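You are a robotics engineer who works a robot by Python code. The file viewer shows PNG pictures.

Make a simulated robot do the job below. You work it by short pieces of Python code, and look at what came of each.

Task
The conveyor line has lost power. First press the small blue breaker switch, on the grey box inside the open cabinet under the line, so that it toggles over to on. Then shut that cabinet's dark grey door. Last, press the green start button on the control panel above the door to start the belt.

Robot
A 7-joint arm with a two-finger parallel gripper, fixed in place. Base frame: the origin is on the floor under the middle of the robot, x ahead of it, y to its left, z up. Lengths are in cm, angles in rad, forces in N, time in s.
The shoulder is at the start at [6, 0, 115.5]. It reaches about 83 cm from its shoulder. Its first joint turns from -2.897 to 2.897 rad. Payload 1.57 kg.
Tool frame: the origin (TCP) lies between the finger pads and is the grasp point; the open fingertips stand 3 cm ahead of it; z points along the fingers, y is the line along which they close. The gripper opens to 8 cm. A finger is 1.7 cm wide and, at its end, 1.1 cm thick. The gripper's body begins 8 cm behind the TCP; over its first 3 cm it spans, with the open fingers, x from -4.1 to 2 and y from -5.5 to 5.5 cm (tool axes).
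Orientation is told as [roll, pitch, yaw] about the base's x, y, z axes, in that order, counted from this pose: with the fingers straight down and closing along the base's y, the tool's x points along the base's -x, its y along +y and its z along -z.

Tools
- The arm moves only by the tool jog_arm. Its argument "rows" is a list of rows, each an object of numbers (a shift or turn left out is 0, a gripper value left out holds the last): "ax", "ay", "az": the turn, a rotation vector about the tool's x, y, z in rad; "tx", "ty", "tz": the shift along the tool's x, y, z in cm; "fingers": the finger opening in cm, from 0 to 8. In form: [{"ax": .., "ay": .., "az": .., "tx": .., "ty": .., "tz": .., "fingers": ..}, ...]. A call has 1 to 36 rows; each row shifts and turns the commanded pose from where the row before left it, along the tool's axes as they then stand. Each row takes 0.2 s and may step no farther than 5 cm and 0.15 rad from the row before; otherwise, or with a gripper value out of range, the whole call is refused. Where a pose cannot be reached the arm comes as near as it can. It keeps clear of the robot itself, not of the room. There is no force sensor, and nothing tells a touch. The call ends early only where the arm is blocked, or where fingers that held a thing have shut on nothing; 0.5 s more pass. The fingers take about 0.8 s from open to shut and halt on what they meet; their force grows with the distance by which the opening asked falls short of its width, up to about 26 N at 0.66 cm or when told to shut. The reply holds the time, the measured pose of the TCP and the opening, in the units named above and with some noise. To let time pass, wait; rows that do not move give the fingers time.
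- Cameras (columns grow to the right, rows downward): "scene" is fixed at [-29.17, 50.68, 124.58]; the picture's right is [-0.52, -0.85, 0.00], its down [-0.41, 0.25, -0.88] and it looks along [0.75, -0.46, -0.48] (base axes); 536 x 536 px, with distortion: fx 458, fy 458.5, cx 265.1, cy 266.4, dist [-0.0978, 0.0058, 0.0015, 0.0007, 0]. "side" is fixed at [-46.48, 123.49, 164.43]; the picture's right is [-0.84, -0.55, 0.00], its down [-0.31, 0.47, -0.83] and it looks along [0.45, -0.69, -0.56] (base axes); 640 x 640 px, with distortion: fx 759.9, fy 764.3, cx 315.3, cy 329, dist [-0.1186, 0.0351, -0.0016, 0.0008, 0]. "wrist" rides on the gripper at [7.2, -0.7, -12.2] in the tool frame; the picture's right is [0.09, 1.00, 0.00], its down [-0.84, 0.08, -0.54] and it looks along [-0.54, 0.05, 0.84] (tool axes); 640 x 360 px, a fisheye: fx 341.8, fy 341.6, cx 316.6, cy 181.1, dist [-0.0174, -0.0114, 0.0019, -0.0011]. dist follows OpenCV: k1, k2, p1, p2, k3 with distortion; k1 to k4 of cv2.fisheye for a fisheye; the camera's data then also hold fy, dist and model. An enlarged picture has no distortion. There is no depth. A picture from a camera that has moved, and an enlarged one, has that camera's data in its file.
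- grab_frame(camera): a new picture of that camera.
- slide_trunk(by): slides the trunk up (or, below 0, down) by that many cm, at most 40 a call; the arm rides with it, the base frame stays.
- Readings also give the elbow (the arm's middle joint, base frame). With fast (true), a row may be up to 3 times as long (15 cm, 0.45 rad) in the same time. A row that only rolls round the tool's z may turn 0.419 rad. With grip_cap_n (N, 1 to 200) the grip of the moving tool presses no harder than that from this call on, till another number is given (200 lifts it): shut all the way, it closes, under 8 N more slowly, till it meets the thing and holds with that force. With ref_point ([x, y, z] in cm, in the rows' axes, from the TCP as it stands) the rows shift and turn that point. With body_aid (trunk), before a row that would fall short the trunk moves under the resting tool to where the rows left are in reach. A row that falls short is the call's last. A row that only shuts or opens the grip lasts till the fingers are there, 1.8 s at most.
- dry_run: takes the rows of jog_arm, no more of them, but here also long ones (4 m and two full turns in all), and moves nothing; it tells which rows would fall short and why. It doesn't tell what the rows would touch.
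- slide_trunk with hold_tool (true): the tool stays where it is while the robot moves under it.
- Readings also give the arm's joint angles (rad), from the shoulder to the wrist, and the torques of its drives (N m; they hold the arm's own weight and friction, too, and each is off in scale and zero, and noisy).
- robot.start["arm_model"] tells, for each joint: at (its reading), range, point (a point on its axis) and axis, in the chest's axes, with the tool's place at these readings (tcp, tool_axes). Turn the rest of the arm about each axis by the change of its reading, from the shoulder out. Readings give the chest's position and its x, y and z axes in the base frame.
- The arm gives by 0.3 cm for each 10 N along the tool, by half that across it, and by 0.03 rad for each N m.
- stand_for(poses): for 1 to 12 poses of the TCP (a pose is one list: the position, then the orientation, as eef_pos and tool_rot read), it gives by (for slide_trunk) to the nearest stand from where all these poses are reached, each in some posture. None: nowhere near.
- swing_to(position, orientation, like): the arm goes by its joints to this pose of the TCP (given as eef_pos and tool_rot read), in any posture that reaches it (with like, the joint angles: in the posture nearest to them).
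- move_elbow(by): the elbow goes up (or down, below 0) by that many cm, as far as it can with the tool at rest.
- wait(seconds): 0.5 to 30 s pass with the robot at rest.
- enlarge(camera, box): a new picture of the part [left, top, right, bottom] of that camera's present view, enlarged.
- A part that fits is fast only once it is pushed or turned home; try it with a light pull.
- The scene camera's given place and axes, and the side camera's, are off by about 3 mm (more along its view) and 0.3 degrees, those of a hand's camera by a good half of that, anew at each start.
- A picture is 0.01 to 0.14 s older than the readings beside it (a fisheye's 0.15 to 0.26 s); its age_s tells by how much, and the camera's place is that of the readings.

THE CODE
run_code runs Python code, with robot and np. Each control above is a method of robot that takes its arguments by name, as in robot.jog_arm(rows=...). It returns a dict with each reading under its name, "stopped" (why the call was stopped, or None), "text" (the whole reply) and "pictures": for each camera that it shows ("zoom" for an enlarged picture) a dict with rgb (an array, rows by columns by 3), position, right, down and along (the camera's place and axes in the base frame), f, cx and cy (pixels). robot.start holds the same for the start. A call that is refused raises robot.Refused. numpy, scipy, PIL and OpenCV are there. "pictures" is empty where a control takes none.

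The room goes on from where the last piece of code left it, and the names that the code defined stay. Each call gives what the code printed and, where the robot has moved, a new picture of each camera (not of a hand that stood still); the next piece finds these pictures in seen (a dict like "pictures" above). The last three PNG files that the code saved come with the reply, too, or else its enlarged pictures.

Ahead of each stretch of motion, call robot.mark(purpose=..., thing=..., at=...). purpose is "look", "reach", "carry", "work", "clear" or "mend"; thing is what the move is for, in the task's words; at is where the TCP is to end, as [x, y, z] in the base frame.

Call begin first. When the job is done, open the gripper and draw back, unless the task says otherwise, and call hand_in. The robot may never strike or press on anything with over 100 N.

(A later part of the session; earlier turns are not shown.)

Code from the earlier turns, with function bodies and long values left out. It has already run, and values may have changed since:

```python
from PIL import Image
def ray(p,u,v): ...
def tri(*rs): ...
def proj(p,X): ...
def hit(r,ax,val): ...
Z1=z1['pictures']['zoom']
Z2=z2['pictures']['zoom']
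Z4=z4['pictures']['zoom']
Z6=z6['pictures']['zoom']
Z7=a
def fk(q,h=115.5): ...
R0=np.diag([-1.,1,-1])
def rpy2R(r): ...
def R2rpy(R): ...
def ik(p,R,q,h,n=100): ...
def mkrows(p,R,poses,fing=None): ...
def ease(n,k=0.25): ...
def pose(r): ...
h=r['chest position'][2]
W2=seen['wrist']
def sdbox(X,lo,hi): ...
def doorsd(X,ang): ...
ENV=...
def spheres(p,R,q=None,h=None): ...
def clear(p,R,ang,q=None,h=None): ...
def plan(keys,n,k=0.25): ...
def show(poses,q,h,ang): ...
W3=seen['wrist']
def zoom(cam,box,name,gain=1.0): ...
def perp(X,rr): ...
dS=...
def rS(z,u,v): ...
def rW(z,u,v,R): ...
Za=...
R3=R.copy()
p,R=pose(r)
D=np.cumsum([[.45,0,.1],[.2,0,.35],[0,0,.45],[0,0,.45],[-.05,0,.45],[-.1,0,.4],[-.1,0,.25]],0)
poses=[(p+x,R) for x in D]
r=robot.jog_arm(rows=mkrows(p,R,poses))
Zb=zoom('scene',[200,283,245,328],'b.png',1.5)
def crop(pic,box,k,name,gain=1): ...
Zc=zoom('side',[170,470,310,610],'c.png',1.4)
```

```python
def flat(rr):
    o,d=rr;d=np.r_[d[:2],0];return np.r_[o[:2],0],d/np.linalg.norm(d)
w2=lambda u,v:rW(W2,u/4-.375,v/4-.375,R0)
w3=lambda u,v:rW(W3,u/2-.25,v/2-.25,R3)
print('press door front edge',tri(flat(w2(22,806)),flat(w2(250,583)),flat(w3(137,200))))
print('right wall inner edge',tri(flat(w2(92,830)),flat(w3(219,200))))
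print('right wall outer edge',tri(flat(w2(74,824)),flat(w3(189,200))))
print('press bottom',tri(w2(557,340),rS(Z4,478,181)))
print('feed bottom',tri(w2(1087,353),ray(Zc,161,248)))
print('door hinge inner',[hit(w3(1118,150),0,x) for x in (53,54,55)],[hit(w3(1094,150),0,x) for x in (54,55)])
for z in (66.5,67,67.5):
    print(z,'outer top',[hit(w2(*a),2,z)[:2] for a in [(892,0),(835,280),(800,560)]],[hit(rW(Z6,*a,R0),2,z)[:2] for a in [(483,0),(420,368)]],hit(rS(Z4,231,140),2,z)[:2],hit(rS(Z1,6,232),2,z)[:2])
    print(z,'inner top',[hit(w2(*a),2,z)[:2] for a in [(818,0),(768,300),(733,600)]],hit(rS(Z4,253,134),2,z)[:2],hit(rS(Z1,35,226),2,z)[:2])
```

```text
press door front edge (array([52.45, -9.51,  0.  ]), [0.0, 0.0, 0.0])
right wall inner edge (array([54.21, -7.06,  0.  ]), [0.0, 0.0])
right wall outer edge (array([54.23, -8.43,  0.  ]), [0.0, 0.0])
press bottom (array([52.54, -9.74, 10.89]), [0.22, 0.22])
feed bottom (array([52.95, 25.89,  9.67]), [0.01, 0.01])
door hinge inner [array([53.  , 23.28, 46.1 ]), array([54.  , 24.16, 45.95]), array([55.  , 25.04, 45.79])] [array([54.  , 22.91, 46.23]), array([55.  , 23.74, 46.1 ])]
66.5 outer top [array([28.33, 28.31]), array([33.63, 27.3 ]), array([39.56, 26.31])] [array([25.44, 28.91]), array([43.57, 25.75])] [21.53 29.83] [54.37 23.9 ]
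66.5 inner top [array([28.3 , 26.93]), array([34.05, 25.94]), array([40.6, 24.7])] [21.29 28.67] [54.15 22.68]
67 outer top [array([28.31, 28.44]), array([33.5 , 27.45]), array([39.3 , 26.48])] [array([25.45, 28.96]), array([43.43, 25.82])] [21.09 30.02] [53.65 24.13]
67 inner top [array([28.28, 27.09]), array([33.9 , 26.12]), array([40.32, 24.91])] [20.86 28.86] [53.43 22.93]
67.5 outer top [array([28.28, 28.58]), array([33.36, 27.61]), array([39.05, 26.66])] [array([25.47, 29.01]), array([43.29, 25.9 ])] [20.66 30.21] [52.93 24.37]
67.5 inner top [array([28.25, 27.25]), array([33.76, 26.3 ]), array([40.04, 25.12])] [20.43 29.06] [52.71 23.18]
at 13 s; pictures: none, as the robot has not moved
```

```python
HG=np.array([53.2,23.5]);A0=np.radians(170)
ENV['right']=([52.5,-46,8],[120,-7,70]);ENV['top']=([52.5,-46,68],[120,60,79])
TIP=np.array([[x,y,z] for x in(-.72,.72) for y,z in [(-.6,3),(.6,3),(-1,2.5),(1,2.5)]])
def doorpose(deg,gap=0,rad=23,z=62):
    a=np.radians(deg);u=np.clip((deg-170)/100,0,1)
    rpy=[-.45+.15*u,-.2-1.0*u,0];R=rpy2R(rpy)
    d=np.array([np.cos(a),np.sin(a),0]);n=np.array([d[1],-d[0],0])
    c=np.r_[HG,z]+rad*d+.7*n
    P=c-3*R[:,2]
    P=P+n*(gap-((P+TIP@R.T-c)@n).min())
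    return P,R,rpy
p,R=pose(r)
k1=[[*p,*r['tool_rot']],[57,8.3,56.2,0,-1.5,0],[48.5,10,56.5,0,-1.15,0]]
ps1=plan(k1,7,.3)
P0,Rd,rp=doorpose(170,2.0)
k2=[k1[-1],[41.5,12.5,60,0,-.65,0],[35,17.5,69.5,-.1,-.2,0],[32.5,27,73.5,-.3,-.15,0],[31,34,69.5,-.42,-.18,0],[*P0,*rp]]
ps2=plan(k2,19,.18)
ps3=[doorpose(170,1.0)[:2]]+[doorpose(170+99.7*x)[:2] for x in ease(28,.3)]
q=np.array(r['joint angles'])
q=show(ps1,q,h,A0);print();q=show(ps2,q,h,A0);print()
for x,pp in zip(np.r_[0,ease(28,.3)],ps3): q=show([pp],q,h,np.radians(170+99.7*x))
print(robot.dry_run(rows=mkrows(p,R,ps1+ps2+ps3[2::3]))['text'])
```

```text
33.09  8.42 58.29] [-1.8   0.69  1.99  2.06  0.43 -0.45 -1.04] 0.0 [('top', 8.6), ('door', 8.9)]
[53.05  8.77 56.23] el [ 3.13 20.57 58.79] wr [30.86  8.78 59.97] [-1.84  0.8   2.05  2.16  0.33 -0.54 -1.04] 0.0 [('door', 8.2), ('top', 9.5)]
[50.67  9.33 56.32] el [ 2.45 23.51 62.11] wr [29.06  9.33 62.57] [-1.83  0.95  2.05  2.27  0.17 -0.67 -1.04] 0.0 [('door', 7.2), ('handle', 9.3)]
[49.03  9.82 56.44] el [ 2.46 25.58 65.09] wr [28.17  9.83 64.86] [-1.81  1.07  2.03  2.34  0.01 -0.75 -1.03] 0.0 [('door', 6.3), ('handle', 9.2)]
[48.5 10.  56.5] el [ 2.55 26.23 66.18] wr [27.96 10.   65.69] [-1.8   1.11  2.02  2.36 -0.04 -0.78 -1.03] 0.0 [('door', 6.0), ('handle', 9.3)]

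[48.25 10.04 56.51] el [ 2.63 26.5  66.67] wr [27.88 10.04 66.06] [-1.8   1.13  2.01  2.37 -0.07 -0.8  -1.03] 0.0 [('door', 5.9), ('panel', 9.3)]
[47.51 10.18 56.61] el [ 2.86 27.28 68.2 ] wr [27.68 10.19 67.24] [-1.79  1.18  1.99  2.4  -0.15 -0.84 -1.03] 0.0 [('door', 5.5), ('panel', 8.8)]
[46.29 10.51 56.98] el [ 3.26 28.42 70.94] wr [27.47 10.52 69.32] [-1.77  1.28  1.95  2.43 -0.3  -0.89 -1.03] 0.0 [('door', 5.1), ('panel', 7.8)]
[44.61 11.1  57.83] el [ 3.7  29.54 75.04] wr [27.41 11.11 72.33] [-1.75  1.41  1.87  2.47 -0.53 -0.94 -1.02] 0.0 [('door', 5.8), ('panel', 6.5)]
[42.94 11.82 58.94] el [ 3.88 30.05 79.32] wr [27.58 11.82 75.37] [-1.74  1.55  1.79  2.48 -0.78 -0.96 -0.99] 0.0 [('panel', 5.3), ('door', 7.5)]
[41.27 12.61 60.18] el [ 3.8  29.95 83.42] wr [27.95 12.62 78.31] [-1.74  1.68  1.71  2.47 -1.03 -0.96 -0.92] 0.0 [('panel', 4.5), ('door', 7.1)]
[39.47 13.56 62.26] el [ 3.4  29.22 87.63] wr [28.72 13.83 82.03] [-1.76  1.81  1.6   2.43 -1.36 -0.98 -0.78] 0.0 [('panel', 3.3), ('door', 6.9)]
[37.63 14.74 65.07] el [ 2.78 28.31 90.51] wr [29.76 15.58 86.13] [-1.79  1.9   1.5   2.34 -1.69 -1.07 -0.59] 0.0 [('panel', 2.7), ('door', 7.4)]
[36.   16.17 67.84] el [ 2.16 27.73 91.86] wr [30.53 17.77 89.6 ] [-1.82  1.94  1.42  2.24 -1.91 -1.2  -0.43] 0.0 [('panel', 3.2), ('door', 8.1)]
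[34.8  17.88 69.82] el [ 1.19 27.53 91.98] wr [30.47 20.31 91.77] [-1.85  1.94  1.37  2.16 -2.02 -1.3  -0.32] 0.0 [('panel', 3.9), ('door', 6.8)]
[33.94 20.42 71.47] el [ 0.24 27.59 91.37] wr [30.12 24.07 93.34] [-1.88  1.91  1.35  2.05 -2.1  -1.4  -0.19] 0.0 [('panel', 4.5), ('door', 4.9)]
[33.23 23.55 72.84] el [-0.08 27.82 90.56] wr [29.81 28.69 94.47] [-1.89  1.89  1.35  1.9  -2.16 -1.5  -0.05] 0.0 [('door', 3.3), ('panel', 5.2)]
[32.58 26.65 73.49] el [ 0.07 28.16 89.66] wr [29.36 33.15 94.79] [-1.88  1.86  1.37  1.76 -2.19 -1.58  0.07] 0.0 [('door', 2.8), ('panel', 5.7)]
[31.91 29.94 72.84] el [ 0.36 28.61 88.32] wr [28.63 37.6  93.74] [-1.87  1.81  1.4   1.62 -2.2  -1.64  0.19] 0.0 [('door', 2.4), ('panel', 6.2)]
[31.3  33.12 71.  ] el [ 0.87 29.12 86.56] wr [27.78 41.8  91.45] [-1.85  1.76  1.44  1.48 -2.18 -1.69  0.32] 0.0 [('door', 3.2), ('panel', 6.9)]
[30.91 33.96 68.8 ] el [ 0.71 29.36 85.  ] wr [27.16 43.29 88.92] [-1.85  1.71  1.47  1.45 -2.16 -1.68  0.37] 0.0 [('door', 3.6), ('panel', 7.3)]
[30.72 33.39 66.65] el [ 0.08 29.41 83.72] wr [26.82 43.03 86.61] [-1.87  1.67  1.49  1.49 -2.14 -1.64  0.38] 0.0 [('door', 3.0), ('handle', 6.0)]
[30.64 32.62 65.16] el [-0.47 29.37 82.87] wr [26.65 42.38 85.04] [-1.89  1.64  1.51  1.54 -2.12 -1.61  0.37] 0.0 [('door', 2.2), ('handle', 5.0)]
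[30.62 32.27 64.65] el [-0.67 29.34 82.59] wr [26.6  42.06 84.5 ] [-1.89  1.63  1.51  1.56 -2.12 -1.6   0.36] 0.0 [('door', 1.8), ('handle', 4.8)]

[30.45 31.29 64.65] el [-1.23 29.21 82.6 ] wr [26.42 41.08 84.5 ] [-1.91  1.63  1.51  1.61 -2.12 -1.58  0.33] 0.0 [('door', 0.8), ('handle', 4.8)]
[30.24 30.18 64.65] el [-1.89 29.04 82.59] wr [26.15 39.96 84.49] [-1.94  1.63  1.51  1.66 -2.12 -1.56  0.31] 0.0 [('door', -0.2), ('handle', 4.8)]
[30.13 29.81 64.64] el [-2.29 28.93 82.51] wr [25.86 39.56 84.46] [-1.95  1.63  1.5   1.69 -2.12 -1.55  0.3 ] 0.0 [('door', -0.2), ('handle', 4.8)]
[29.96 29.19 64.64] el [-2.93 28.75 82.36] wr [25.39 38.9  84.41] [-1.97  1.62  1.5   1.73 -2.12 -1.53  0.29] 0.0 [('door', -0.2), ('handle', 4.8)]
[29.76 28.32 64.63] el [-3.78 28.48 82.14] wr [24.76 37.96 84.33] [-2.    1.61  1.49  1.78 -2.11 -1.51  0.28] 0.0 [('door', -0.2), ('handle', 4.8)]
[29.54 27.18 64.61] el [-4.8  28.13 81.84] wr [24.   36.74 84.21] [-2.04  1.6   1.49  1.84 -2.11 -1.47  0.26] 0.0 [('door', -0.3), ('handle', 4.8)]
[29.35 25.81 64.59] el [-5.93 27.68 81.45] wr [23.14 35.27 84.04] [-2.08  1.59  1.48  1.92 -2.1  -1.43  0.24] 0.0 [('door', -0.3), ('handle', 4.8)]
[29.23 24.24 64.57] el [-7.08 27.16 80.96] wr [22.24 33.58 83.81] [-2.12  1.57  1.47  2.   -2.09 -1.39  0.21] 0.0 [('door', -0.2), ('handle', 4.7)]
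[29.22 22.42 64.53] el [-8.23 26.59 80.38] wr [21.34 31.62 83.49] [-2.16  1.55  1.47  2.09 -2.07 -1.33  0.19] 0.0 [('door', -0.2), ('handle', 4.7)]
[29.38 20.39 64.48] el [-9.25 26.   79.71] wr [20.52 29.43 83.08] [-2.2   1.53  1.47  2.19 -2.04 -1.27  0.15] 0.0 [('door', -0.2), ('handle', 4.7)]
[29.73 18.37 64.43] el [-9.99 25.51 79.06] wr [19.9  27.25 82.61] [-2.23  1.51  1.47  2.28 -2.   -1.21  0.11] 0.0 [('door', -0.1), ('handle', 4.7)]
[30.25 16.39 64.36] el [-10.45  25.17  78.44] wr [19.48 25.12 82.08] [-2.25  1.49  1.48  2.36 -1.95 -1.14  0.07] 0.0 [('door', -0.1), ('handle', 4.7)]
[30.96 14.48 64.29] el [-10.61  25.02  77.89] wr [19.26 23.05 81.5 ] [-2.26  1.47  1.5   2.43 -1.89 -1.07  0.02] 0.0 [('door', -0.1), ('handle', 4.7)]
[31.82 12.66 64.22] el [-10.46  25.06  77.4 ] wr [19.23 21.07 80.86] [-2.25  1.46  1.52  2.49 -1.82 -1.   -0.04] 0.0 [('door', -0.1), ('handle', 4.7)]
[32.86 10.93 64.14] el [-9.96 25.32 76.97] wr [19.39 19.18 80.17] [-2.23  1.45  1.55  2.55 -1.73 -0.93 -0.11] 0.0 [('door', -0.0), ('handle', 4.7)]
[34.05  9.3  64.05] el [-9.09 25.78 76.53] wr [19.92 18.06 79.35] [-2.2   1.44  1.59  2.57 -1.61 -0.87 -0.2 ] 0.041 [('door', -0.0), ('handle', 4.7)]
[35.39  7.79 63.96] el [-7.88 26.35 75.93] wr [20.77 17.28 78.39] [-2.16  1.42  1.63  2.57 -1.47 -0.81 -0.3 ] 0.1 [('door', -0.0), ('handle', 4.7)]
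[36.87  6.41 63.86] el [-6.33 26.91 74.89] wr [21.75 16.21 77.35] [-2.1   1.39  1.67  2.57 -1.31 -0.78 -0.41] 0.135 [('door', -0.0), ('handle', 4.7)]
[38.48  5.17 63.75] el [-4.47 27.3  73.3 ] wr [22.82 14.83 76.3 ] [-2.04  1.34  1.7   2.57 -1.14 -0.78 -0.51] 0.145 [('door', -0.1), ('handle', 4.8)]
[40.21  4.09 63.64] el [-2.45 27.4  71.31] wr [23.85 13.21 75.32] [-1.97  1.27  1.73  2.57 -0.99 -0.8  -0.58] 0.126 [('door', -0.1), ('handle', 4.8)]
[42.03  3.18 63.53] el [-0.42 27.17 69.25] wr [24.78 11.46 74.49] [-1.91  1.2   1.76  2.57 -0.85 -0.82 -0.62] 0.081 [('door', -0.1), ('handle', 4.8)]
[43.71  2.52 63.42] el [ 1.22 26.73 67.53] wr [25.44  9.92 73.9 ] [-1.86  1.14  1.77  2.57 -0.75 -0.82 -0.64] 0.023 [('door', -0.2), ('panel', 4.4)]
[45.15  2.08 63.32] el [ 2.42 26.21 66.19] wr [26.21  9.09 73.24] [-1.82  1.09  1.79  2.55 -0.67 -0.82 -0.65] 0.0 [('door', -0.1), ('panel', 4.2)]
[46.4   1.79 63.24] el [ 3.35 25.72 65.14] wr [27.11  8.69 72.54] [-1.79  1.05  1.79  2.52 -0.61 -0.81 -0.65] 0.0 [('door', -0.1), ('panel', 4.0)]
[47.43  1.6  63.17] el [ 4.07 25.3  64.35] wr [27.87  8.42 71.95] [-1.76  1.02  1.8   2.49 -0.57 -0.79 -0.64] 0.0 [('door', -0.1), ('panel', 3.9)]
[48.24  1.49 63.12] el [ 4.59 24.95 63.78] wr [28.48  8.24 71.49] [-1.75  1.    1.8   2.46 -0.54 -0.78 -0.64] 0.0 [('door', -0.1), ('panel', 3.9)]
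[48.82  1.43 63.08] el [ 4.96 24.71 63.4 ] wr [28.92  8.13 71.16] [-1.73  0.98  1.8   2.45 -0.52 -0.77 -0.63] 0.0 [('door', -0.1), ('panel', 3.9)]
[49.17  1.4  63.05] el [ 5.17 24.56 63.17] wr [29.19  8.08 70.96] [-1.72  0.97  1.8   2.44 -0.5  -0.76 -0.63] 0.0 [('door', -0.1), ('panel', 3.9)]
[49.29  1.39 63.05] el [ 5.24 24.51 63.1 ] wr [29.28  8.06 70.89] [-1.72  0.97  1.79  2.43 -0.5  -0.76 -0.63] 0.0 [('door', -0.1), ('panel', 3.9)]
would fall short: row 32, 33 (row 32: joint 4 at its end (1 is at the shoulder); short by 4.1 cm and 0.105 rad; another posture of the arm reaches the last pose; with body_aid the robot looks for a place from which the rows are in reach)
at 13 s; pictures: scene, wrist, side
```

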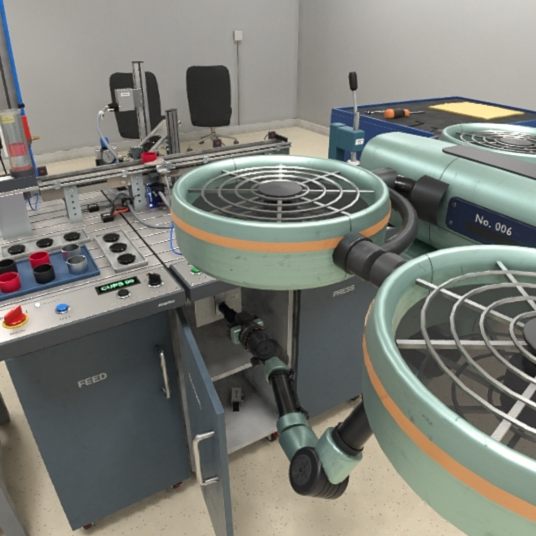

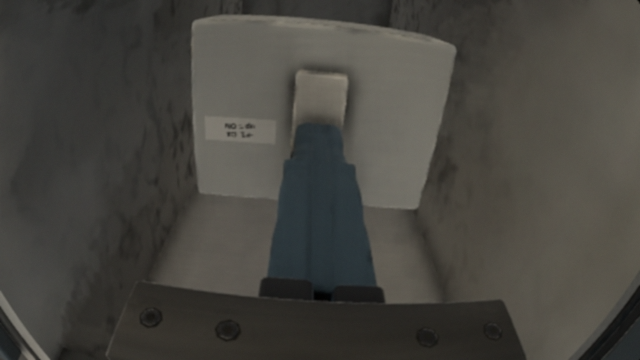

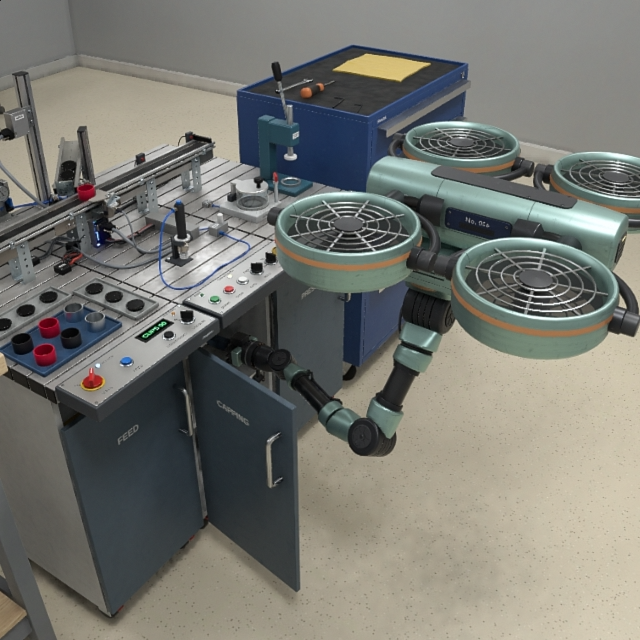

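```python
robot.mark(purpose='clear',thing='small blue breaker switch',at=[48.5,10,56.5])
r=robot.jog_arm(rows=mkrows(p,R,ps1));print(r['text'])
Zb=zoom('scene',[200,283,245,328],'b.png',1.5)
def doorpose(deg,gap=0,rad=21,z=62):
    a=np.radians(deg);u=np.clip((deg-170)/100,0,1)
    rpy=[-.45-.12*np.sin(np.pi*u)+.1*u,-.12-1.08*u**1.25,0];R=rpy2R(rpy)
    d=np.array([np.cos(a),np.sin(a),0]);n=np.array([d[1],-d[0],0])
    c=np.r_[HG,z]+rad*d+.7*n
    P=c-3*R[:,2]
    P=P+n*(gap-((P+TIP@R.T-c)@n).min())
    return P,R,rpy
p,R=pose(r)
P0,Rd,rp=doorpose(170,2.0)
k2=[[*p,*r['tool_rot']],[41.5,12.5,60,0,-.65,0],[35,17.5,69.5,-.1,-.2,0],[33.3,27,73.5,-.3,-.13,0],[32.8,33.7,69.5,-.42,-.12,0],[*P0,*rp]]
ps2=plan(k2,18,.18)
E=ease(26,.3)
ps3=[doorpose(170,1.0)[:2]]+[doorpose(170+99.7*x)[:2] for x in E]
q=np.array(r['joint angles'])
q=show(ps2,q,h,A0);print()
for x,pp in zip(np.r_[0,E],ps3): q=show([pp],q,h,np.radians(170+99.7*x))
print(robot.dry_run(rows=mkrows(p,R,ps2+ps3[::2]))['text'])
```

```text
clock: 15.3
eef_pos: [48.69, 10.08, 56.54]
tool_rot: [0.002, -1.157, -0.003]
gripper_width: 0.0
joint angles: [-1.799, 1.117, 2.014, 2.356, -0.037, -0.773, -1.038]
joint torques: [-0.19, 5.6, -6.3, 3.8, 0.53, 0.73, 0.04]
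elbow: [2.77, 26.16, 66.2]
joints allow a turn about the tool's z of: [2.793, -3.142]
trunk travel left (down, up): [-18.0, 81.0]
chest position: [0.11, 0.01, 80.6]
chest axes: [[1.0, 0.0, 0.0], [0.0, 1.0, 0.0], [0.0, 0.0, 1.0]]
[48.41 10.12 56.55] el [ 2.73 26.58 66.79] wr [27.99 10.13 66.  ] [-1.8   1.13  2.01  2.37 -0.06 -0.79 -1.04] 0.0 [('door', 5.7), ('panel', 9.3)]
[47.58 10.26 56.65] el [ 2.99 27.43 68.49] wr [27.75 10.27 67.3 ] [-1.78  1.19  1.99  2.39 -0.15 -0.83 -1.04] 0.0 [('door', 5.3), ('panel', 8.7)]
[46.2  10.61 57.08] el [ 3.42 28.63 71.56] wr [27.51 10.61 69.61] [-1.76  1.3   1.94  2.44 -0.32 -0.89 -1.04] 0.0 [('door', 5.1), ('panel', 7.7)]
[44.41 11.23 58.  ] el [ 3.83 29.7  75.91] wr [27.44 11.21 72.77] [-1.74  1.44  1.86  2.47 -0.56 -0.94 -1.02] 0.0 [('door', 6.0), ('panel', 6.3)]
[42.64 11.97 59.17] el [ 3.96 30.08 80.44] wr [27.64 11.96 75.94] [-1.74  1.58  1.77  2.48 -0.82 -0.95 -0.99] 0.0 [('panel', 5.1), ('door', 7.4)]
[40.86 12.81 60.55] el [ 3.79 29.78 84.8 ] wr [28.06 12.85 79.06] [-1.75  1.72  1.69  2.47 -1.1  -0.95 -0.9 ] 0.0 [('panel', 4.4), ('door', 7.0)]
[38.86 13.85 63.  ] el [ 3.11 28.83 89.01] wr [28.86 14.27 83.15] [-1.78  1.85  1.58  2.41 -1.46 -0.98 -0.73] 0.0 [('panel', 3.1), ('door', 6.9)]
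[36.91 15.17 66.02] el [ 2.31 27.91 91.46] wr [29.81 16.26 87.34] [-1.81  1.93  1.47  2.32 -1.78 -1.1  -0.53] 0.0 [('panel', 3.1), ('door', 7.8)]
[35.4  16.78 68.71] el [ 1.68 27.44 92.38] wr [30.47 18.69 90.59] [-1.83  1.96  1.4   2.21 -1.97 -1.23 -0.38] 0.0 [('panel', 3.6), ('door', 7.7)]
[34.54 18.88 70.55] el [ 0.94 27.4  92.17] wr [30.56 21.79 92.5 ] [-1.86  1.95  1.37  2.11 -2.07 -1.33 -0.26] 0.0 [('panel', 4.0), ('door', 6.0)]
[33.93 21.97 72.22] el [ 0.56 27.62 91.45] wr [30.57 26.35 94.03] [-1.87  1.92  1.37  1.96 -2.14 -1.44 -0.11] 0.0 [('door', 3.9), ('panel', 4.4)]
[33.48 25.37 73.33] el [ 0.88 28.01 90.58] wr [30.55 31.32 94.83] [-1.86  1.89  1.38  1.79 -2.19 -1.55  0.02] 0.0 [('door', 2.8), ('panel', 4.8)]
[33.15 28.63 73.24] el [ 1.64 28.5  89.48] wr [30.46 35.89 94.36] [-1.83  1.85  1.41  1.63 -2.21 -1.63  0.14] 0.0 [('door', 2.6), ('panel', 4.9)]
[32.89 32.25 71.49] el [ 2.87 29.14 87.74] wr [30.36 40.71 92.18] [-1.78  1.8   1.47  1.46 -2.19 -1.69  0.27] 0.0 [('door', 2.9), ('panel', 4.9)]
[32.8  33.69 69.15] el [ 3.54 29.55 86.14] wr [30.34 42.95 89.51] [-1.76  1.75  1.51  1.38 -2.17 -1.7   0.34] 0.0 [('door', 3.6), ('panel', 5.0)]
[32.8  33.16 66.87] el [ 3.27 29.73 84.88] wr [30.36 42.78 87.06] [-1.76  1.71  1.53  1.41 -2.16 -1.67  0.34] 0.0 [('door', 3.1), ('panel', 5.0)]
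[32.8  32.31 65.25] el [ 2.86 29.8  84.05] wr [30.37 42.07 85.37] [-1.78  1.68  1.55  1.45 -2.14 -1.63  0.32] 0.0 [('door', 2.2), ('panel', 5.2)]
[32.81 31.91 64.68] el [ 2.69 29.81 83.78] wr [30.38 41.7  84.79] [-1.78  1.67  1.56  1.47 -2.14 -1.62  0.32] 0.0 [('door', 1.8), ('panel', 5.3)]

[32.63 30.93 64.68] el [ 2.14 29.74 83.83] wr [30.2  40.72 84.79] [-1.8   1.68  1.55  1.53 -2.14 -1.6   0.29] 0.0 [('door', 0.8), ('panel', 5.5)]
[32.42 29.82 64.68] el [ 1.54 29.65 83.88] wr [29.98 39.63 84.78] [-1.82  1.68  1.55  1.58 -2.14 -1.59  0.26] 0.0 [('door', -0.2), ('panel', 5.7)]
[32.32 29.43 64.68] el [ 1.26 29.61 83.82] wr [29.79 39.3  84.74] [-1.83  1.67  1.55  1.6  -2.14 -1.58  0.25] 0.0 [('door', -0.2), ('panel', 5.8)]
[32.16 28.79 64.67] el [ 0.76 29.54 83.72] wr [29.46 38.76 84.66] [-1.85  1.67  1.54  1.63 -2.15 -1.56  0.24] 0.0 [('door', -0.2), ('panel', 6.1)]
[31.97 27.88 64.65] el [ 0.08 29.42 83.53] wr [28.97 37.98 84.53] [-1.87  1.66  1.54  1.68 -2.15 -1.54  0.22] 0.0 [('door', -0.2), ('panel', 6.4)]
[31.78 26.7  64.63] el [-0.77 29.27 83.25] wr [28.36 36.97 84.35] [-1.9   1.65  1.53  1.74 -2.15 -1.52  0.21] 0.0 [('door', -0.3), ('handle', 6.6)]
[31.63 25.3  64.6 ] el [-1.73 29.06 82.86] wr [27.64 35.77 84.11] [-1.93  1.64  1.52  1.8  -2.16 -1.48  0.19] 0.0 [('door', -0.3), ('handle', 6.6)]
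[31.56 23.68 64.57] el [-2.74 28.81 82.33] wr [26.86 34.36 83.8 ] [-1.97  1.62  1.51  1.88 -2.15 -1.44  0.17] 0.0 [('door', -0.2), ('handle', 6.6)]
[31.65 21.8  64.52] el [-3.74 28.52 81.65] wr [26.07 32.69 83.4 ] [-2.    1.6   1.5   1.96 -2.15 -1.39  0.15] 0.0 [('door', -0.2), ('handle', 6.6)]
[31.92 19.85 64.46] el [-4.57 28.24 80.9 ] wr [25.39 30.92 82.93] [-2.03  1.57  1.5   2.04 -2.13 -1.33  0.13] 0.0 [('door', -0.1), ('handle', 6.6)]
[32.38 17.93 64.4 ] el [-5.17 28.   80.12] wr [24.87 29.12 82.42] [-2.05  1.55  1.5   2.11 -2.11 -1.26  0.11] 0.0 [('door', -0.1), ('handle', 6.6)]
[33.   16.08 64.34] el [-5.55 27.82 79.33] wr [24.49 27.34 81.86] [-2.06  1.52  1.5   2.18 -2.08 -1.2   0.08] 0.0 [('door', -0.1), ('handle', 6.6)]
[33.81 14.3  64.27] el [-5.68 27.72 78.58] wr [24.27 25.56 81.26] [-2.07  1.5   1.51  2.25 -2.03 -1.12  0.06] 0.0 [('door', -0.0), ('handle', 6.6)]
[34.78 12.6  64.19] el [-5.57 27.71 77.89] wr [24.2  23.78 80.6 ] [-2.07  1.47  1.53  2.3  -1.98 -1.05  0.03] 0.0 [('door', -0.0), ('handle', 6.6)]
[35.92 10.99 64.1 ] el [-5.2  27.79 77.28] wr [24.28 22.04 79.88] [-2.05  1.46  1.55  2.35 -1.9  -0.97 -0.01] 0.0 [('door', -0.0), ('panel', 6.4)]
[37.22  9.5  64.01] el [-4.57 27.97 76.77] wr [24.51 20.34 79.09] [-2.03  1.44  1.58  2.39 -1.81 -0.88 -0.06] 0.0 [('door', -0.0), ('panel', 5.8)]
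[38.65  8.14 63.91] el [-3.66 28.23 76.33] wr [24.88 18.7  78.23] [-2.    1.43  1.62  2.43 -1.7  -0.8  -0.13] 0.0 [('door', -0.1), ('panel', 5.2)]
[40.23  6.93 63.8 ] el [-2.5  28.53 75.83] wr [25.39 17.15 77.27] [-1.96  1.42  1.65  2.45 -1.55 -0.72 -0.21] 0.0 [('door', -0.1), ('panel', 4.6)]
[41.91  5.88 63.67] el [-1.13 28.74 74.94] wr [26.03 15.7  76.22] [-1.92  1.39  1.69  2.46 -1.37 -0.66 -0.32] 0.0 [('door', -0.1), ('panel', 4.1)]
[43.57  5.06 63.54] el [ 0.17 28.66 73.3 ] wr [26.71 14.45 75.11] [-1.87  1.34  1.72  2.46 -1.19 -0.63 -0.42] 0.0 [('door', -0.1), ('panel', 3.8)]
[45.03  4.49 63.42] el [ 1.24 28.26 71.26] wr [27.36 13.47 74.07] [-1.84  1.27  1.74  2.45 -1.04 -0.63 -0.47] 0.0 [('door', -0.1), ('panel', 3.6)]
[46.31  4.09 63.31] el [ 2.09 27.68 69.35] wr [27.99 12.71 73.12] [-1.82  1.2   1.75  2.43 -0.92 -0.64 -0.5 ] 0.0 [('door', -0.1), ('panel', 3.6)]
[47.38  3.84 63.21] el [ 2.75 27.08 67.79] wr [28.55 12.15 72.31] [-1.8   1.15  1.76  2.42 -0.83 -0.64 -0.51] 0.0 [('door', -0.1), ('panel', 3.6)]
[48.22  3.68 63.14] el [ 3.23 26.54 66.6 ] wr [29.02 11.75 71.64] [-1.79  1.1   1.77  2.4  -0.77 -0.64 -0.51] 0.0 [('door', -0.1), ('panel', 3.7)]
[48.83  3.6  63.08] el [ 3.56 26.12 65.78] wr [29.37 11.49 71.16] [-1.78  1.07  1.78  2.39 -0.73 -0.63 -0.51] 0.0 [('door', -0.1), ('panel', 3.8)]
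[49.19  3.55 63.04] el [ 3.75 25.86 65.3 ] wr [29.59 11.34 70.86] [-1.77  1.05  1.78  2.38 -0.7  -0.63 -0.51] 0.0 [('door', -0.1), ('panel', 3.8)]
[49.32  3.54 63.03] el [ 3.81 25.77 65.15] wr [29.66 11.29 70.76] [-1.77  1.05  1.78  2.38 -0.7  -0.63 -0.51] 0.0 [('door', -0.1), ('panel', 3.8)]
every row is in reach
at 15 s; pictures: scene, wrist, side, b.png
```

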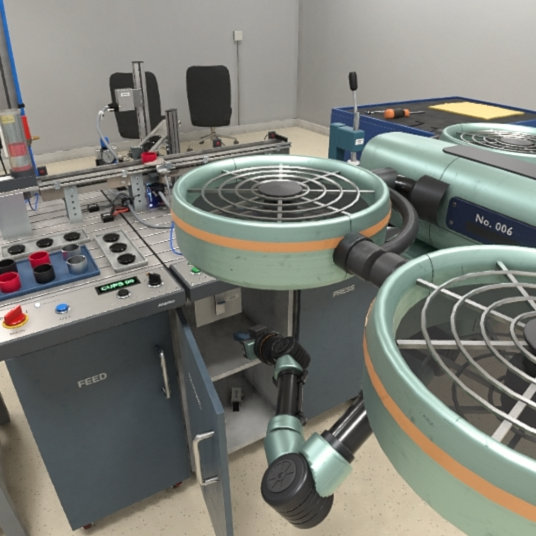

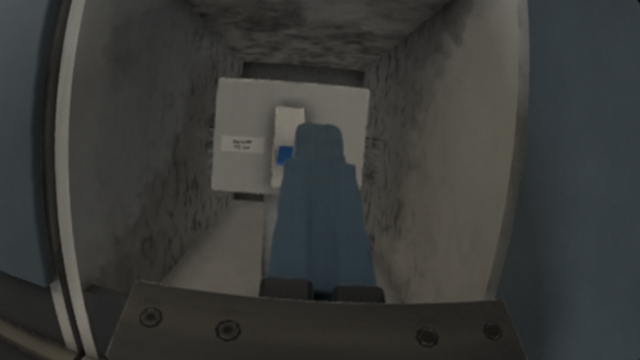

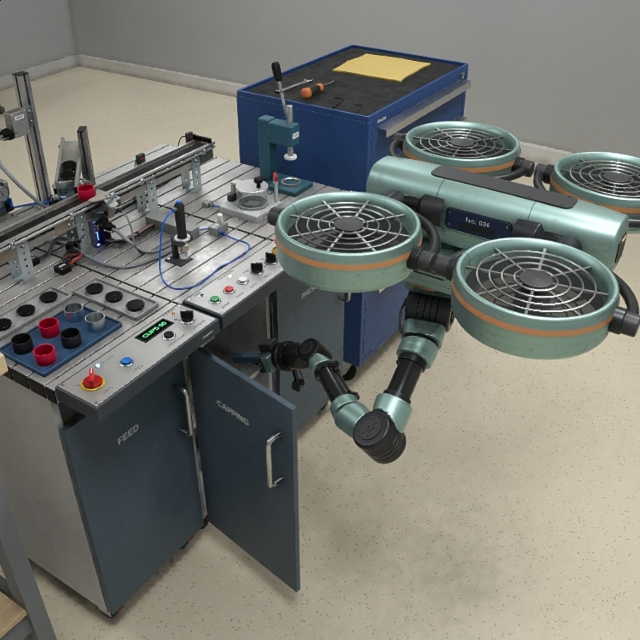

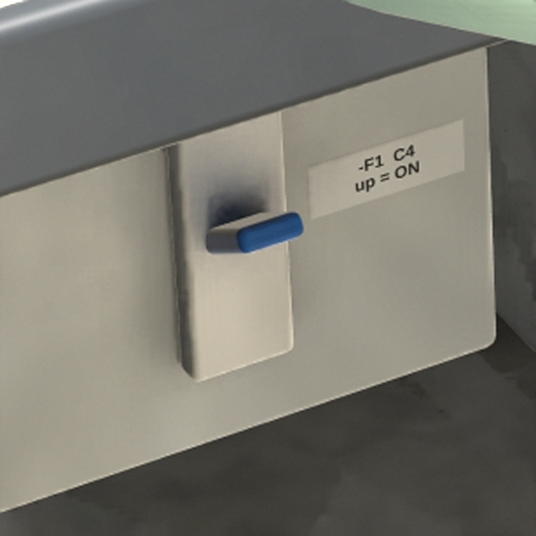

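```python
rows=mkrows(p,R,ps2)
print(max(np.linalg.norm([x['ax'],x['ay'],x['az']]) for x in rows))
robot.mark(purpose='reach',thing="cabinet's dark grey door",at=[float(x) for x in P0])
r=robot.jog_arm(rows=rows);print(r['text'])
p,R=pose(r)
print(robot.dry_run(rows=mkrows(p,R,ps3))['text'])
```

```text
0.14507915205399702
clock: 19.3
eef_pos: [32.97, 32.18, 64.56]
tool_rot: [-0.451, -0.117, -0.001]
gripper_width: 0.0
joint angles: [-1.775, 1.632, 1.517, 1.464, -2.091, -1.656, 0.302]
joint torques: [-0.1, 11.35, -7.36, -0.24, -0.5, -0.03, 0.02]
elbow: [2.82, 29.82, 82.69]
joints allow a turn about the tool's z of: [2.793, -2.967]
trunk travel left (down, up): [-18.0, 81.0]
chest position: [-0.09, 0.11, 80.67]
chest axes: [[1.0, 0.0, 0.0], [0.0, 1.0, 0.0], [0.0, 0.0, 1.0]]
every row is in reach
at 19 s; pictures: scene, wrist, side
```

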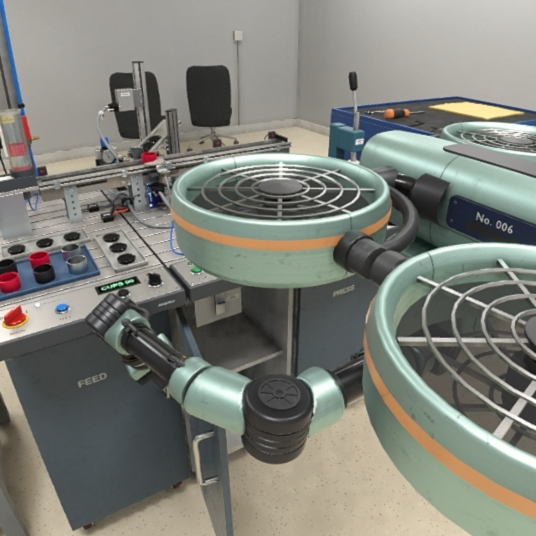

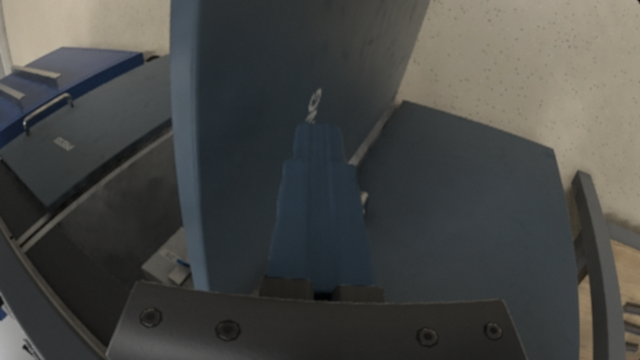

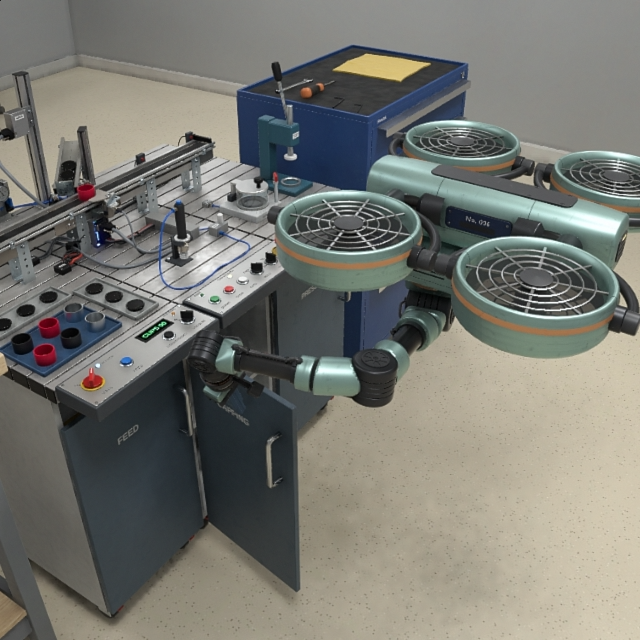

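```python
robot.mark(purpose='work',thing="cabinet's dark grey door",at=[float(x) for x in ps3[-1][0]])
r=robot.jog_arm(rows=mkrows(p,R,ps3));print(r['text'])
p,R=pose(r);print((p+TIP@R.T)[:,0].max())
Za=zoom('scene',[240,370,330,460],'a.png',1.5)
Zb=zoom('side',[230,400,350,520],'b.png',1.5)
Zc=zoom('side',[220,270,330,380],'c.png',1.5)
```

```text
clock: 24.9
eef_pos: [49.2, 3.29, 63.03]
tool_rot: [-0.356, -1.195, 0.006]
gripper_width: 0.0
joint angles: [-1.785, 0.981, 1.761, 2.386, -0.724, -0.681, -0.443]
joint torques: [0.16, 5.61, -6.85, 3.13, -0.01, 1.26, 0.01]
elbow: [3.86, 24.9, 63.36]
joints allow a turn about the tool's z of: [4.014, -3.316]
trunk travel left (down, up): [-18.0, 81.0]
chest position: [0.02, -0.01, 80.6]
chest axes: [[1.0, 0.0, 0.0], [0.0, 1.0, 0.0], [0.0, 0.0, 1.0]]
52.27728616475572
at 25 s; pictures: scene, wrist, side, a.png, b.png, c.png
```

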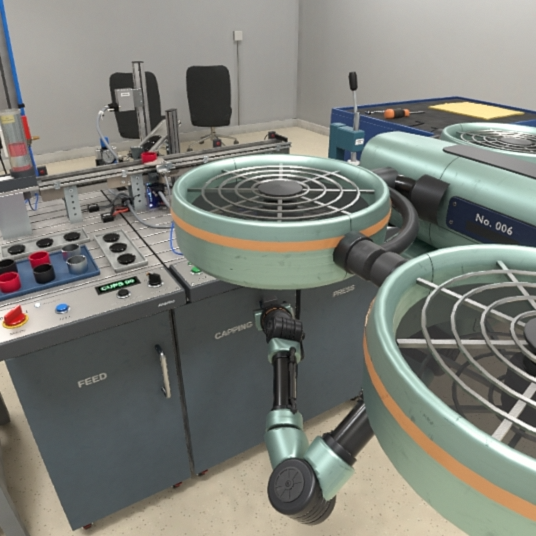

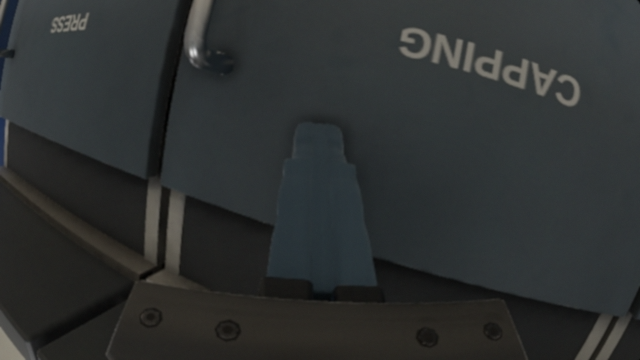

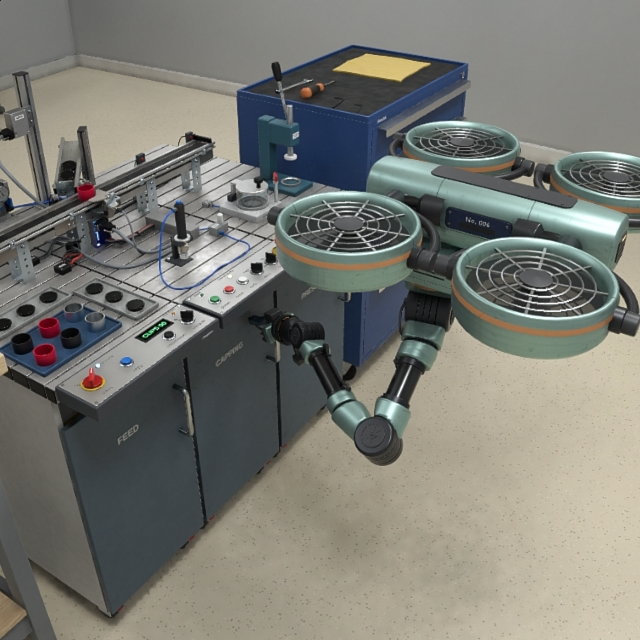

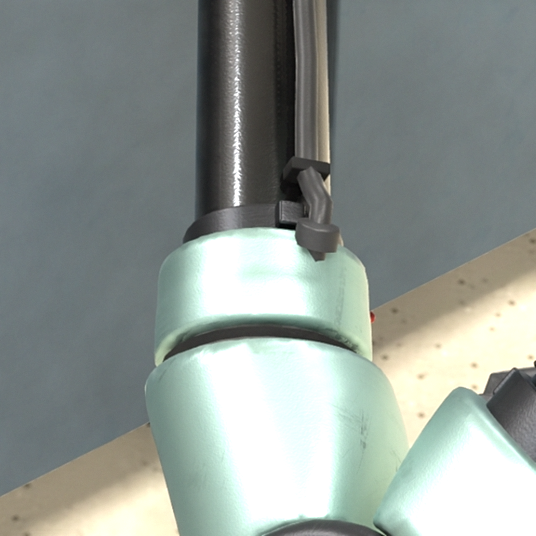

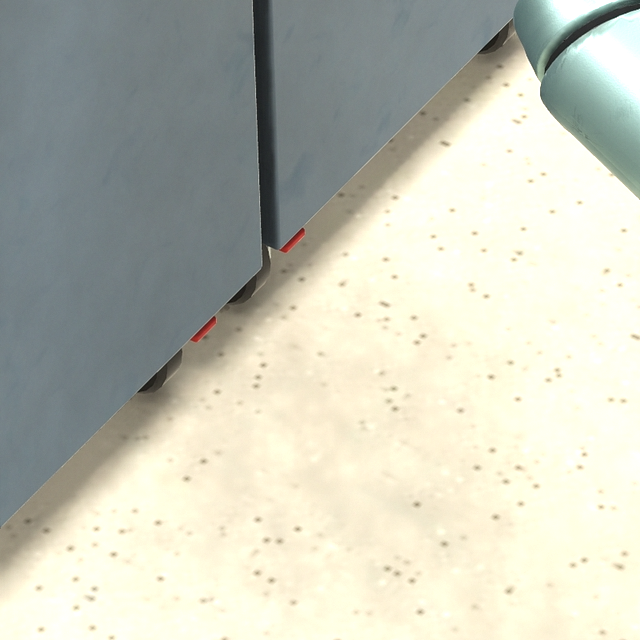

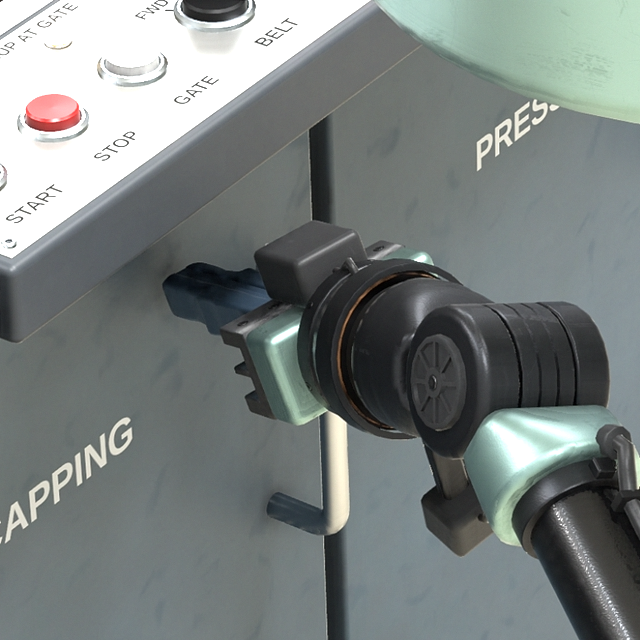

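```python
def edge_x(Z,us,guess):
    g=Z['rgb'].astype(float);out=[]
    for u in us:
        v0=int(guess(u));c=g[v0-14:v0+15,u,0];v=v0-14+np.argmax(np.diff(c))+.5
        out.append(hit(ray(Z,u,v),2,10)[:2])
    return np.array(out)
e=edge_x(Zb,[20,70,120,330,380,440],lambda u:529-u);print(e)
k=[[*p,*r['tool_rot']],[45,6.5,63,-.3,-.9,0],[36,15,64,0,-.25,0]]
ps=plan(k,11,.25)
show(ps,np.array(r['joint angles']),h,np.radians(270))
rows=mkrows(p,R,ps);print(max(np.linalg.norm([x['ax'],x['ay'],x['az']]) for x in rows))
d=robot.dry_run(rows=rows);print(d['text'])
if abs(e[:3,0].mean()-e[3:,0].mean())<.2 and d['text'].startswith('every row'):
    robot.mark(purpose='clear',thing="cabinet's dark grey door",at=[36,15,64])
    r=robot.jog_arm(rows=rows);print(r['text'])
```

```text
[[ 52.74  13.24]
 [ 52.7    9.07]
 [ 52.71   4.73]
 [ 52.74 -14.97]
 [ 52.7  -19.96]
 [ 52.71 -26.24]]
[48.88  3.52 63.02] el [ 3.56 24.95 63.89] wr [29.38 11.2  71.21] [-1.79  1.    1.76  2.39 -0.74 -0.7  -0.45] 0.0 [('door', 0.5), ('panel', 3.8)]
[47.92  4.22 63.01] el [ 3.29 25.82 65.32] wr [28.96 11.73 72.51] [-1.79  1.05  1.72  2.41 -0.82 -0.75 -0.47] 0.0 [('door', 1.5), ('panel', 3.4)]
[46.35  5.41 63.  ] el [ 2.93 27.06 67.71] wr [28.44 12.53 74.61] [-1.79  1.13  1.67  2.44 -0.94 -0.84 -0.51] 0.0 [('panel', 2.9), ('door', 3.2)]
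[44.69  6.76 63.  ] el [ 2.68 28.12 70.28] wr [28.12 13.29 76.76] [-1.8   1.22  1.61  2.45 -1.07 -0.93 -0.54] 0.0 [('panel', 2.7), ('door', 4.9)]
[43.07  8.15 63.05] el [ 2.58 28.9  72.77] wr [28.05 13.91 78.78] [-1.79  1.3   1.55  2.45 -1.19 -1.02 -0.57] 0.0 [('panel', 2.6), ('door', 6.7)]
[41.47  9.57 63.16] el [ 2.68 29.47 75.19] wr [28.2  14.39 80.68] [-1.78  1.38  1.5   2.43 -1.3  -1.11 -0.59] 0.0 [('panel', 2.6), ('door', 8.4)]
[39.91 11.02 63.33] el [ 2.95 29.84 77.55] wr [28.58 14.73 82.41] [-1.77  1.46  1.46  2.41 -1.4  -1.2  -0.61] 0.0 [('panel', 2.7), ('door', 10.2)]
[38.39 12.5  63.55] el [ 3.38 30.03 79.83] wr [29.16 14.93 83.93] [-1.76  1.53  1.43  2.39 -1.49 -1.29 -0.62] 0.0 [('panel', 3.0), ('door', 11.9)]
[37.05 13.88 63.79] el [ 3.9  30.06 81.81] wr [29.82 15.01 85.07] [-1.74  1.59  1.41  2.36 -1.55 -1.37 -0.63] 0.0 [('panel', 3.2), ('knob', 11.9)]
[36.26 14.72 63.95] el [ 4.26 30.02 82.94] wr [30.27 15.01 85.63] [-1.73  1.63  1.41  2.34 -1.58 -1.42 -0.63] 0.0 [('panel', 3.4), ('knob', 11.6)]
[36. 15. 64.] el [ 4.39 29.99 83.31] wr [30.43 15.01 85.8 ] [-1.72  1.64  1.41  2.33 -1.59 -1.43 -0.63] 0.0 [('panel', 3.5), ('knob', 11.5)]
0.12423465466457267
every row is in reach
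clock: 27.4
eef_pos: [35.87, 15.06, 64.14]
tool_rot: [0.001, -0.252, -0.001]
gripper_width: 0.0
joint angles: [-1.728, 1.639, 1.395, 2.332, -1.595, -1.447, -0.62]
joint torques: [0.43, 8.53, -7.32, -1.2, 0.07, 0.17, -0.06]
elbow: [4.34, 30.06, 82.83]
joints allow a turn about the tool's z of: [3.491, -2.269]
trunk travel left (down, up): [-18.0, 81.0]
chest position: [0.01, -0.02, 80.56]
chest axes: [[1.0, 0.0, -0.0001], [0.0, 1.0, 0.0001], [0.0001, -0.0001, 1.0]]
at 27 s; pictures: scene, wrist, side
```

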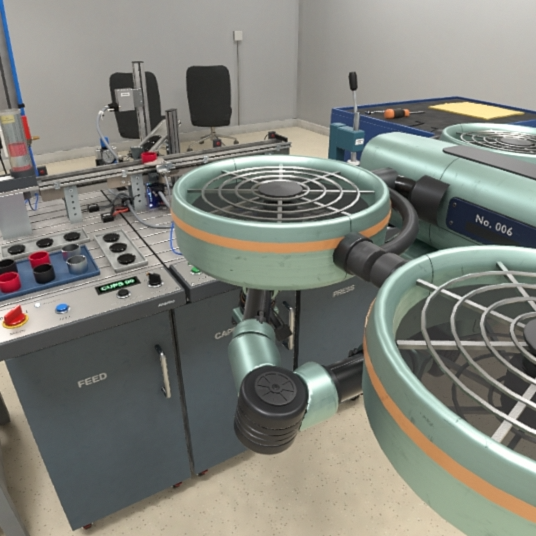

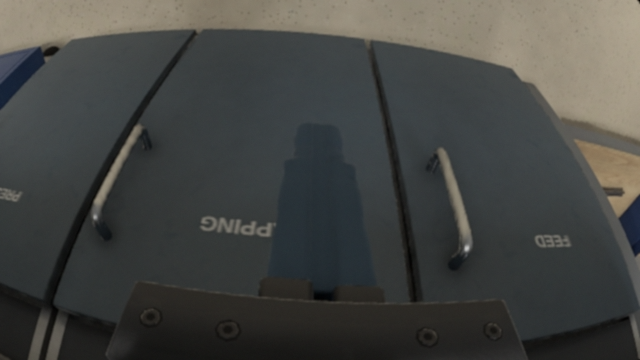

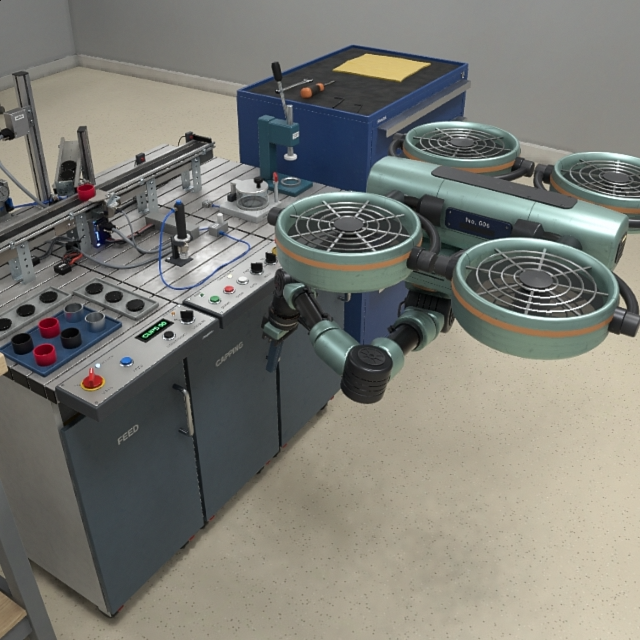

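```python
robot.mark(purpose='reach',thing='green start button',at=[35.9,15.1,87.1])
r=robot.slide_trunk(by=23);print(r['text'])
p,R=pose(r);h=r['chest position'][2]
W4=robot.grab_frame(camera='wrist')['pictures']['wrist']
u,v=proj(W4,[46.1,21.1,79.8])[0];print(u,v)
Za=zoom('wrist',[int(u-60),int(v-60),int(u+60),int(v+60)],'a.png')
Zb=zoom('side',[185,270,245,330],'b.png')
```

```text
clock: 31.1
eef_pos: [36.06, 15.14, 87.01]
tool_rot: [0.0, -0.254, -0.001]
gripper_width: 0.0
joint angles: [-1.73, 1.651, 1.401, 2.332, -1.6, -1.431, -0.62]
joint torques: [0.52, 8.25, -7.68, -1.31, -0.03, 0.17, 0.0]
elbow: [4.04, 30.1, 106.22]
trunk travel left (down, up): [-41.0, 58.0]
chest position: [0.07, 0.02, 103.37]
chest axes: [[1.0, 0.0, 0.0], [0.0, 1.0, 0.0], [0.0, 0.0, 1.0]]
382.0976255569849 198.70364311394275
at 31 s; pictures: scene, wrist, side, a.png, b.png
```

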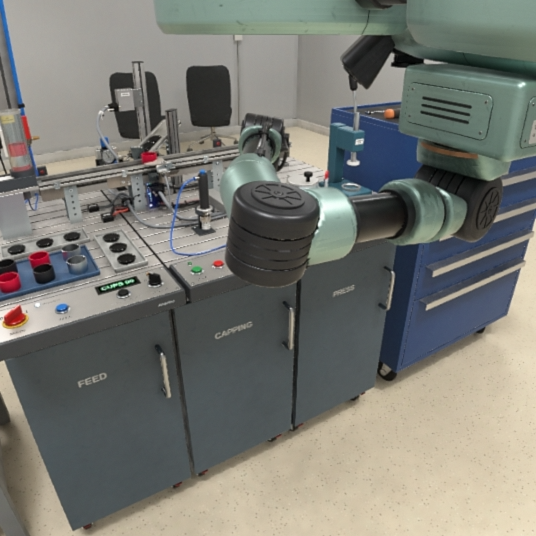

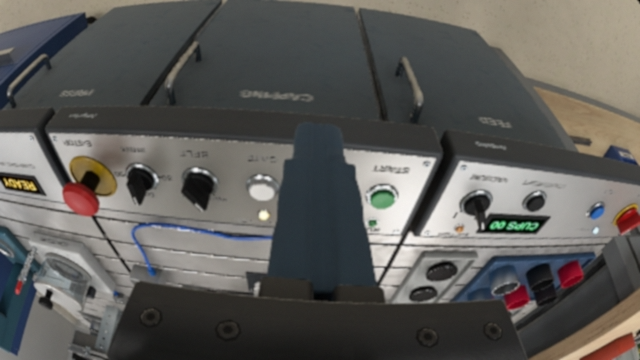

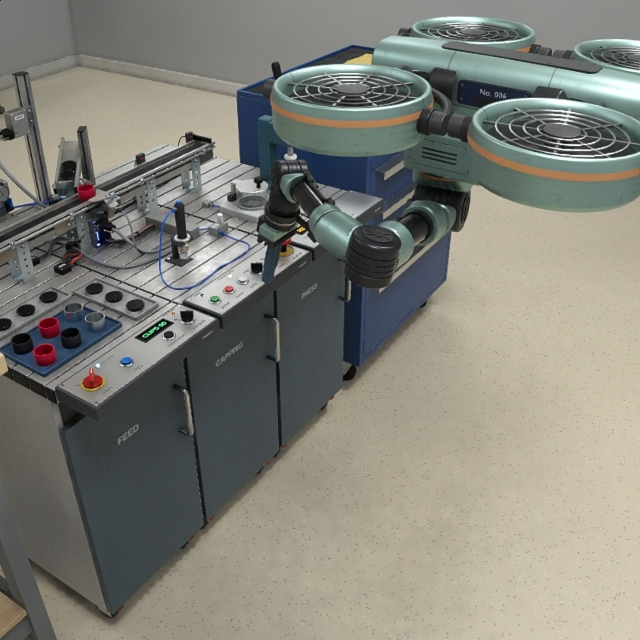

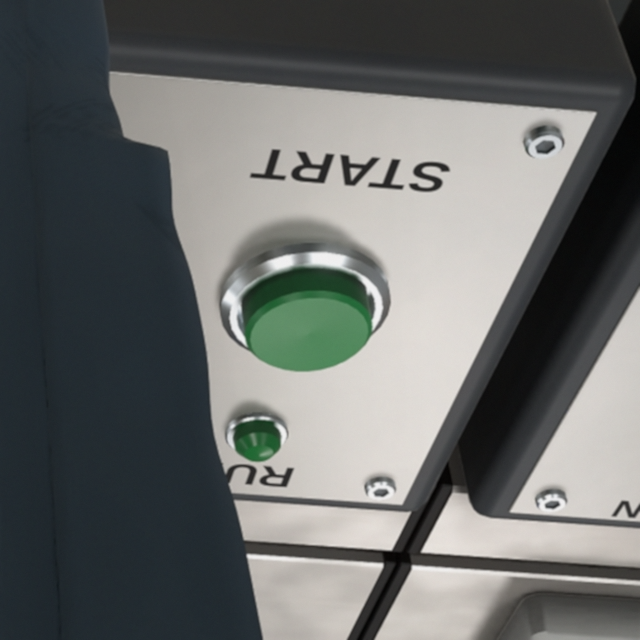

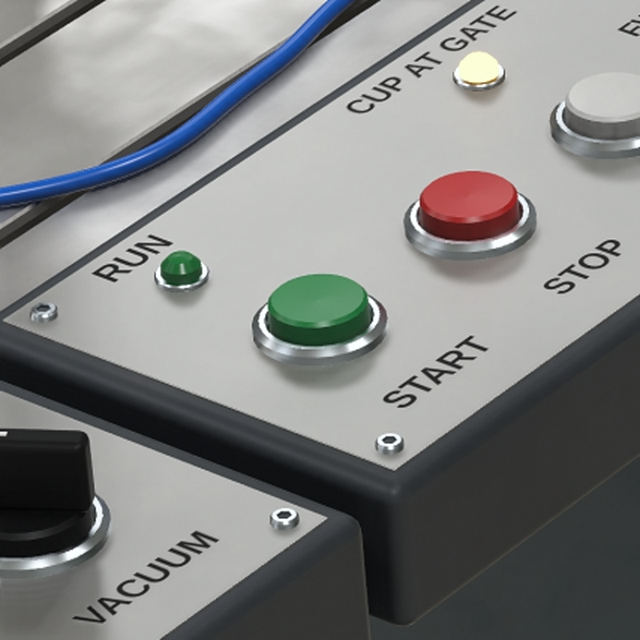

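```python
a=rW(Za,309,332,R)
print(tri(a,rW(Z6,280,484,R0)),tri(a,ray(Zb,318,299)),tri(a,rS(Z2,134,138)))
G,e=tri(a,a,rW(Z6,280,484,R0),ray(Zb,318,299),rS(Z2,134,138));print(G,e)
ZbG=Zb
ps=plan([[*p,*r['tool_rot']],[44,20,86.3,0,-.06,0],[G[0],G[1],G[2]+4.2,0,0,0]],8,.3)
rows=mkrows(p,R,ps);d=robot.dry_run(rows=rows);print(d['text'])
if d['text'].startswith('every row') and max(e)<.6:
    robot.mark(purpose='reach',thing='green start button',at=[float(x) for x in ps[-1][0]])
    r=robot.jog_arm(rows=rows);print(r['text'])
    p,R=pose(r)
    Za=zoom('wrist',[260,60,380,180],'a.png')
    Zb=zoom('side',[185,270,245,330],'b.png')
    Zc=zoom('scene',[170,240,225,295],'c.png')
```

```text
(array([45.97, 21.  , 80.07]), [0.02, 0.02]) (array([46.12, 21.05, 79.9 ]), [0.05, 0.05]) (array([46.65, 21.21, 79.51]), [0.01, 0.01])
[46.15 21.1  79.86] [0.08, 0.08, 0.18, 0.08, 0.3]
every row is in reach
clock: 33.0
eef_pos: [46.1, 21.09, 84.09]
tool_rot: [0.004, 0.002, -0.004]
gripper_width: 0.0
joint angles: [-1.304, 1.662, 1.566, 1.639, -1.658, -1.574, -0.333]
joint torques: [-0.47, 11.23, -7.98, 0.01, -0.02, -0.01, -0.02]
elbow: [16.8, 27.82, 106.13]
joints allow a turn about the tool's z of: [3.316, -2.618]
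trunk travel left (down, up): [-41.0, 58.0]
chest position: [0.1, -0.06, 103.41]
chest axes: [[1.0, 0.0, -0.0001], [0.0, 1.0, 0.0], [0.0001, 0.0, 1.0]]
at 33 s; pictures: scene, wrist, side, a.png, b.png, c.png
```

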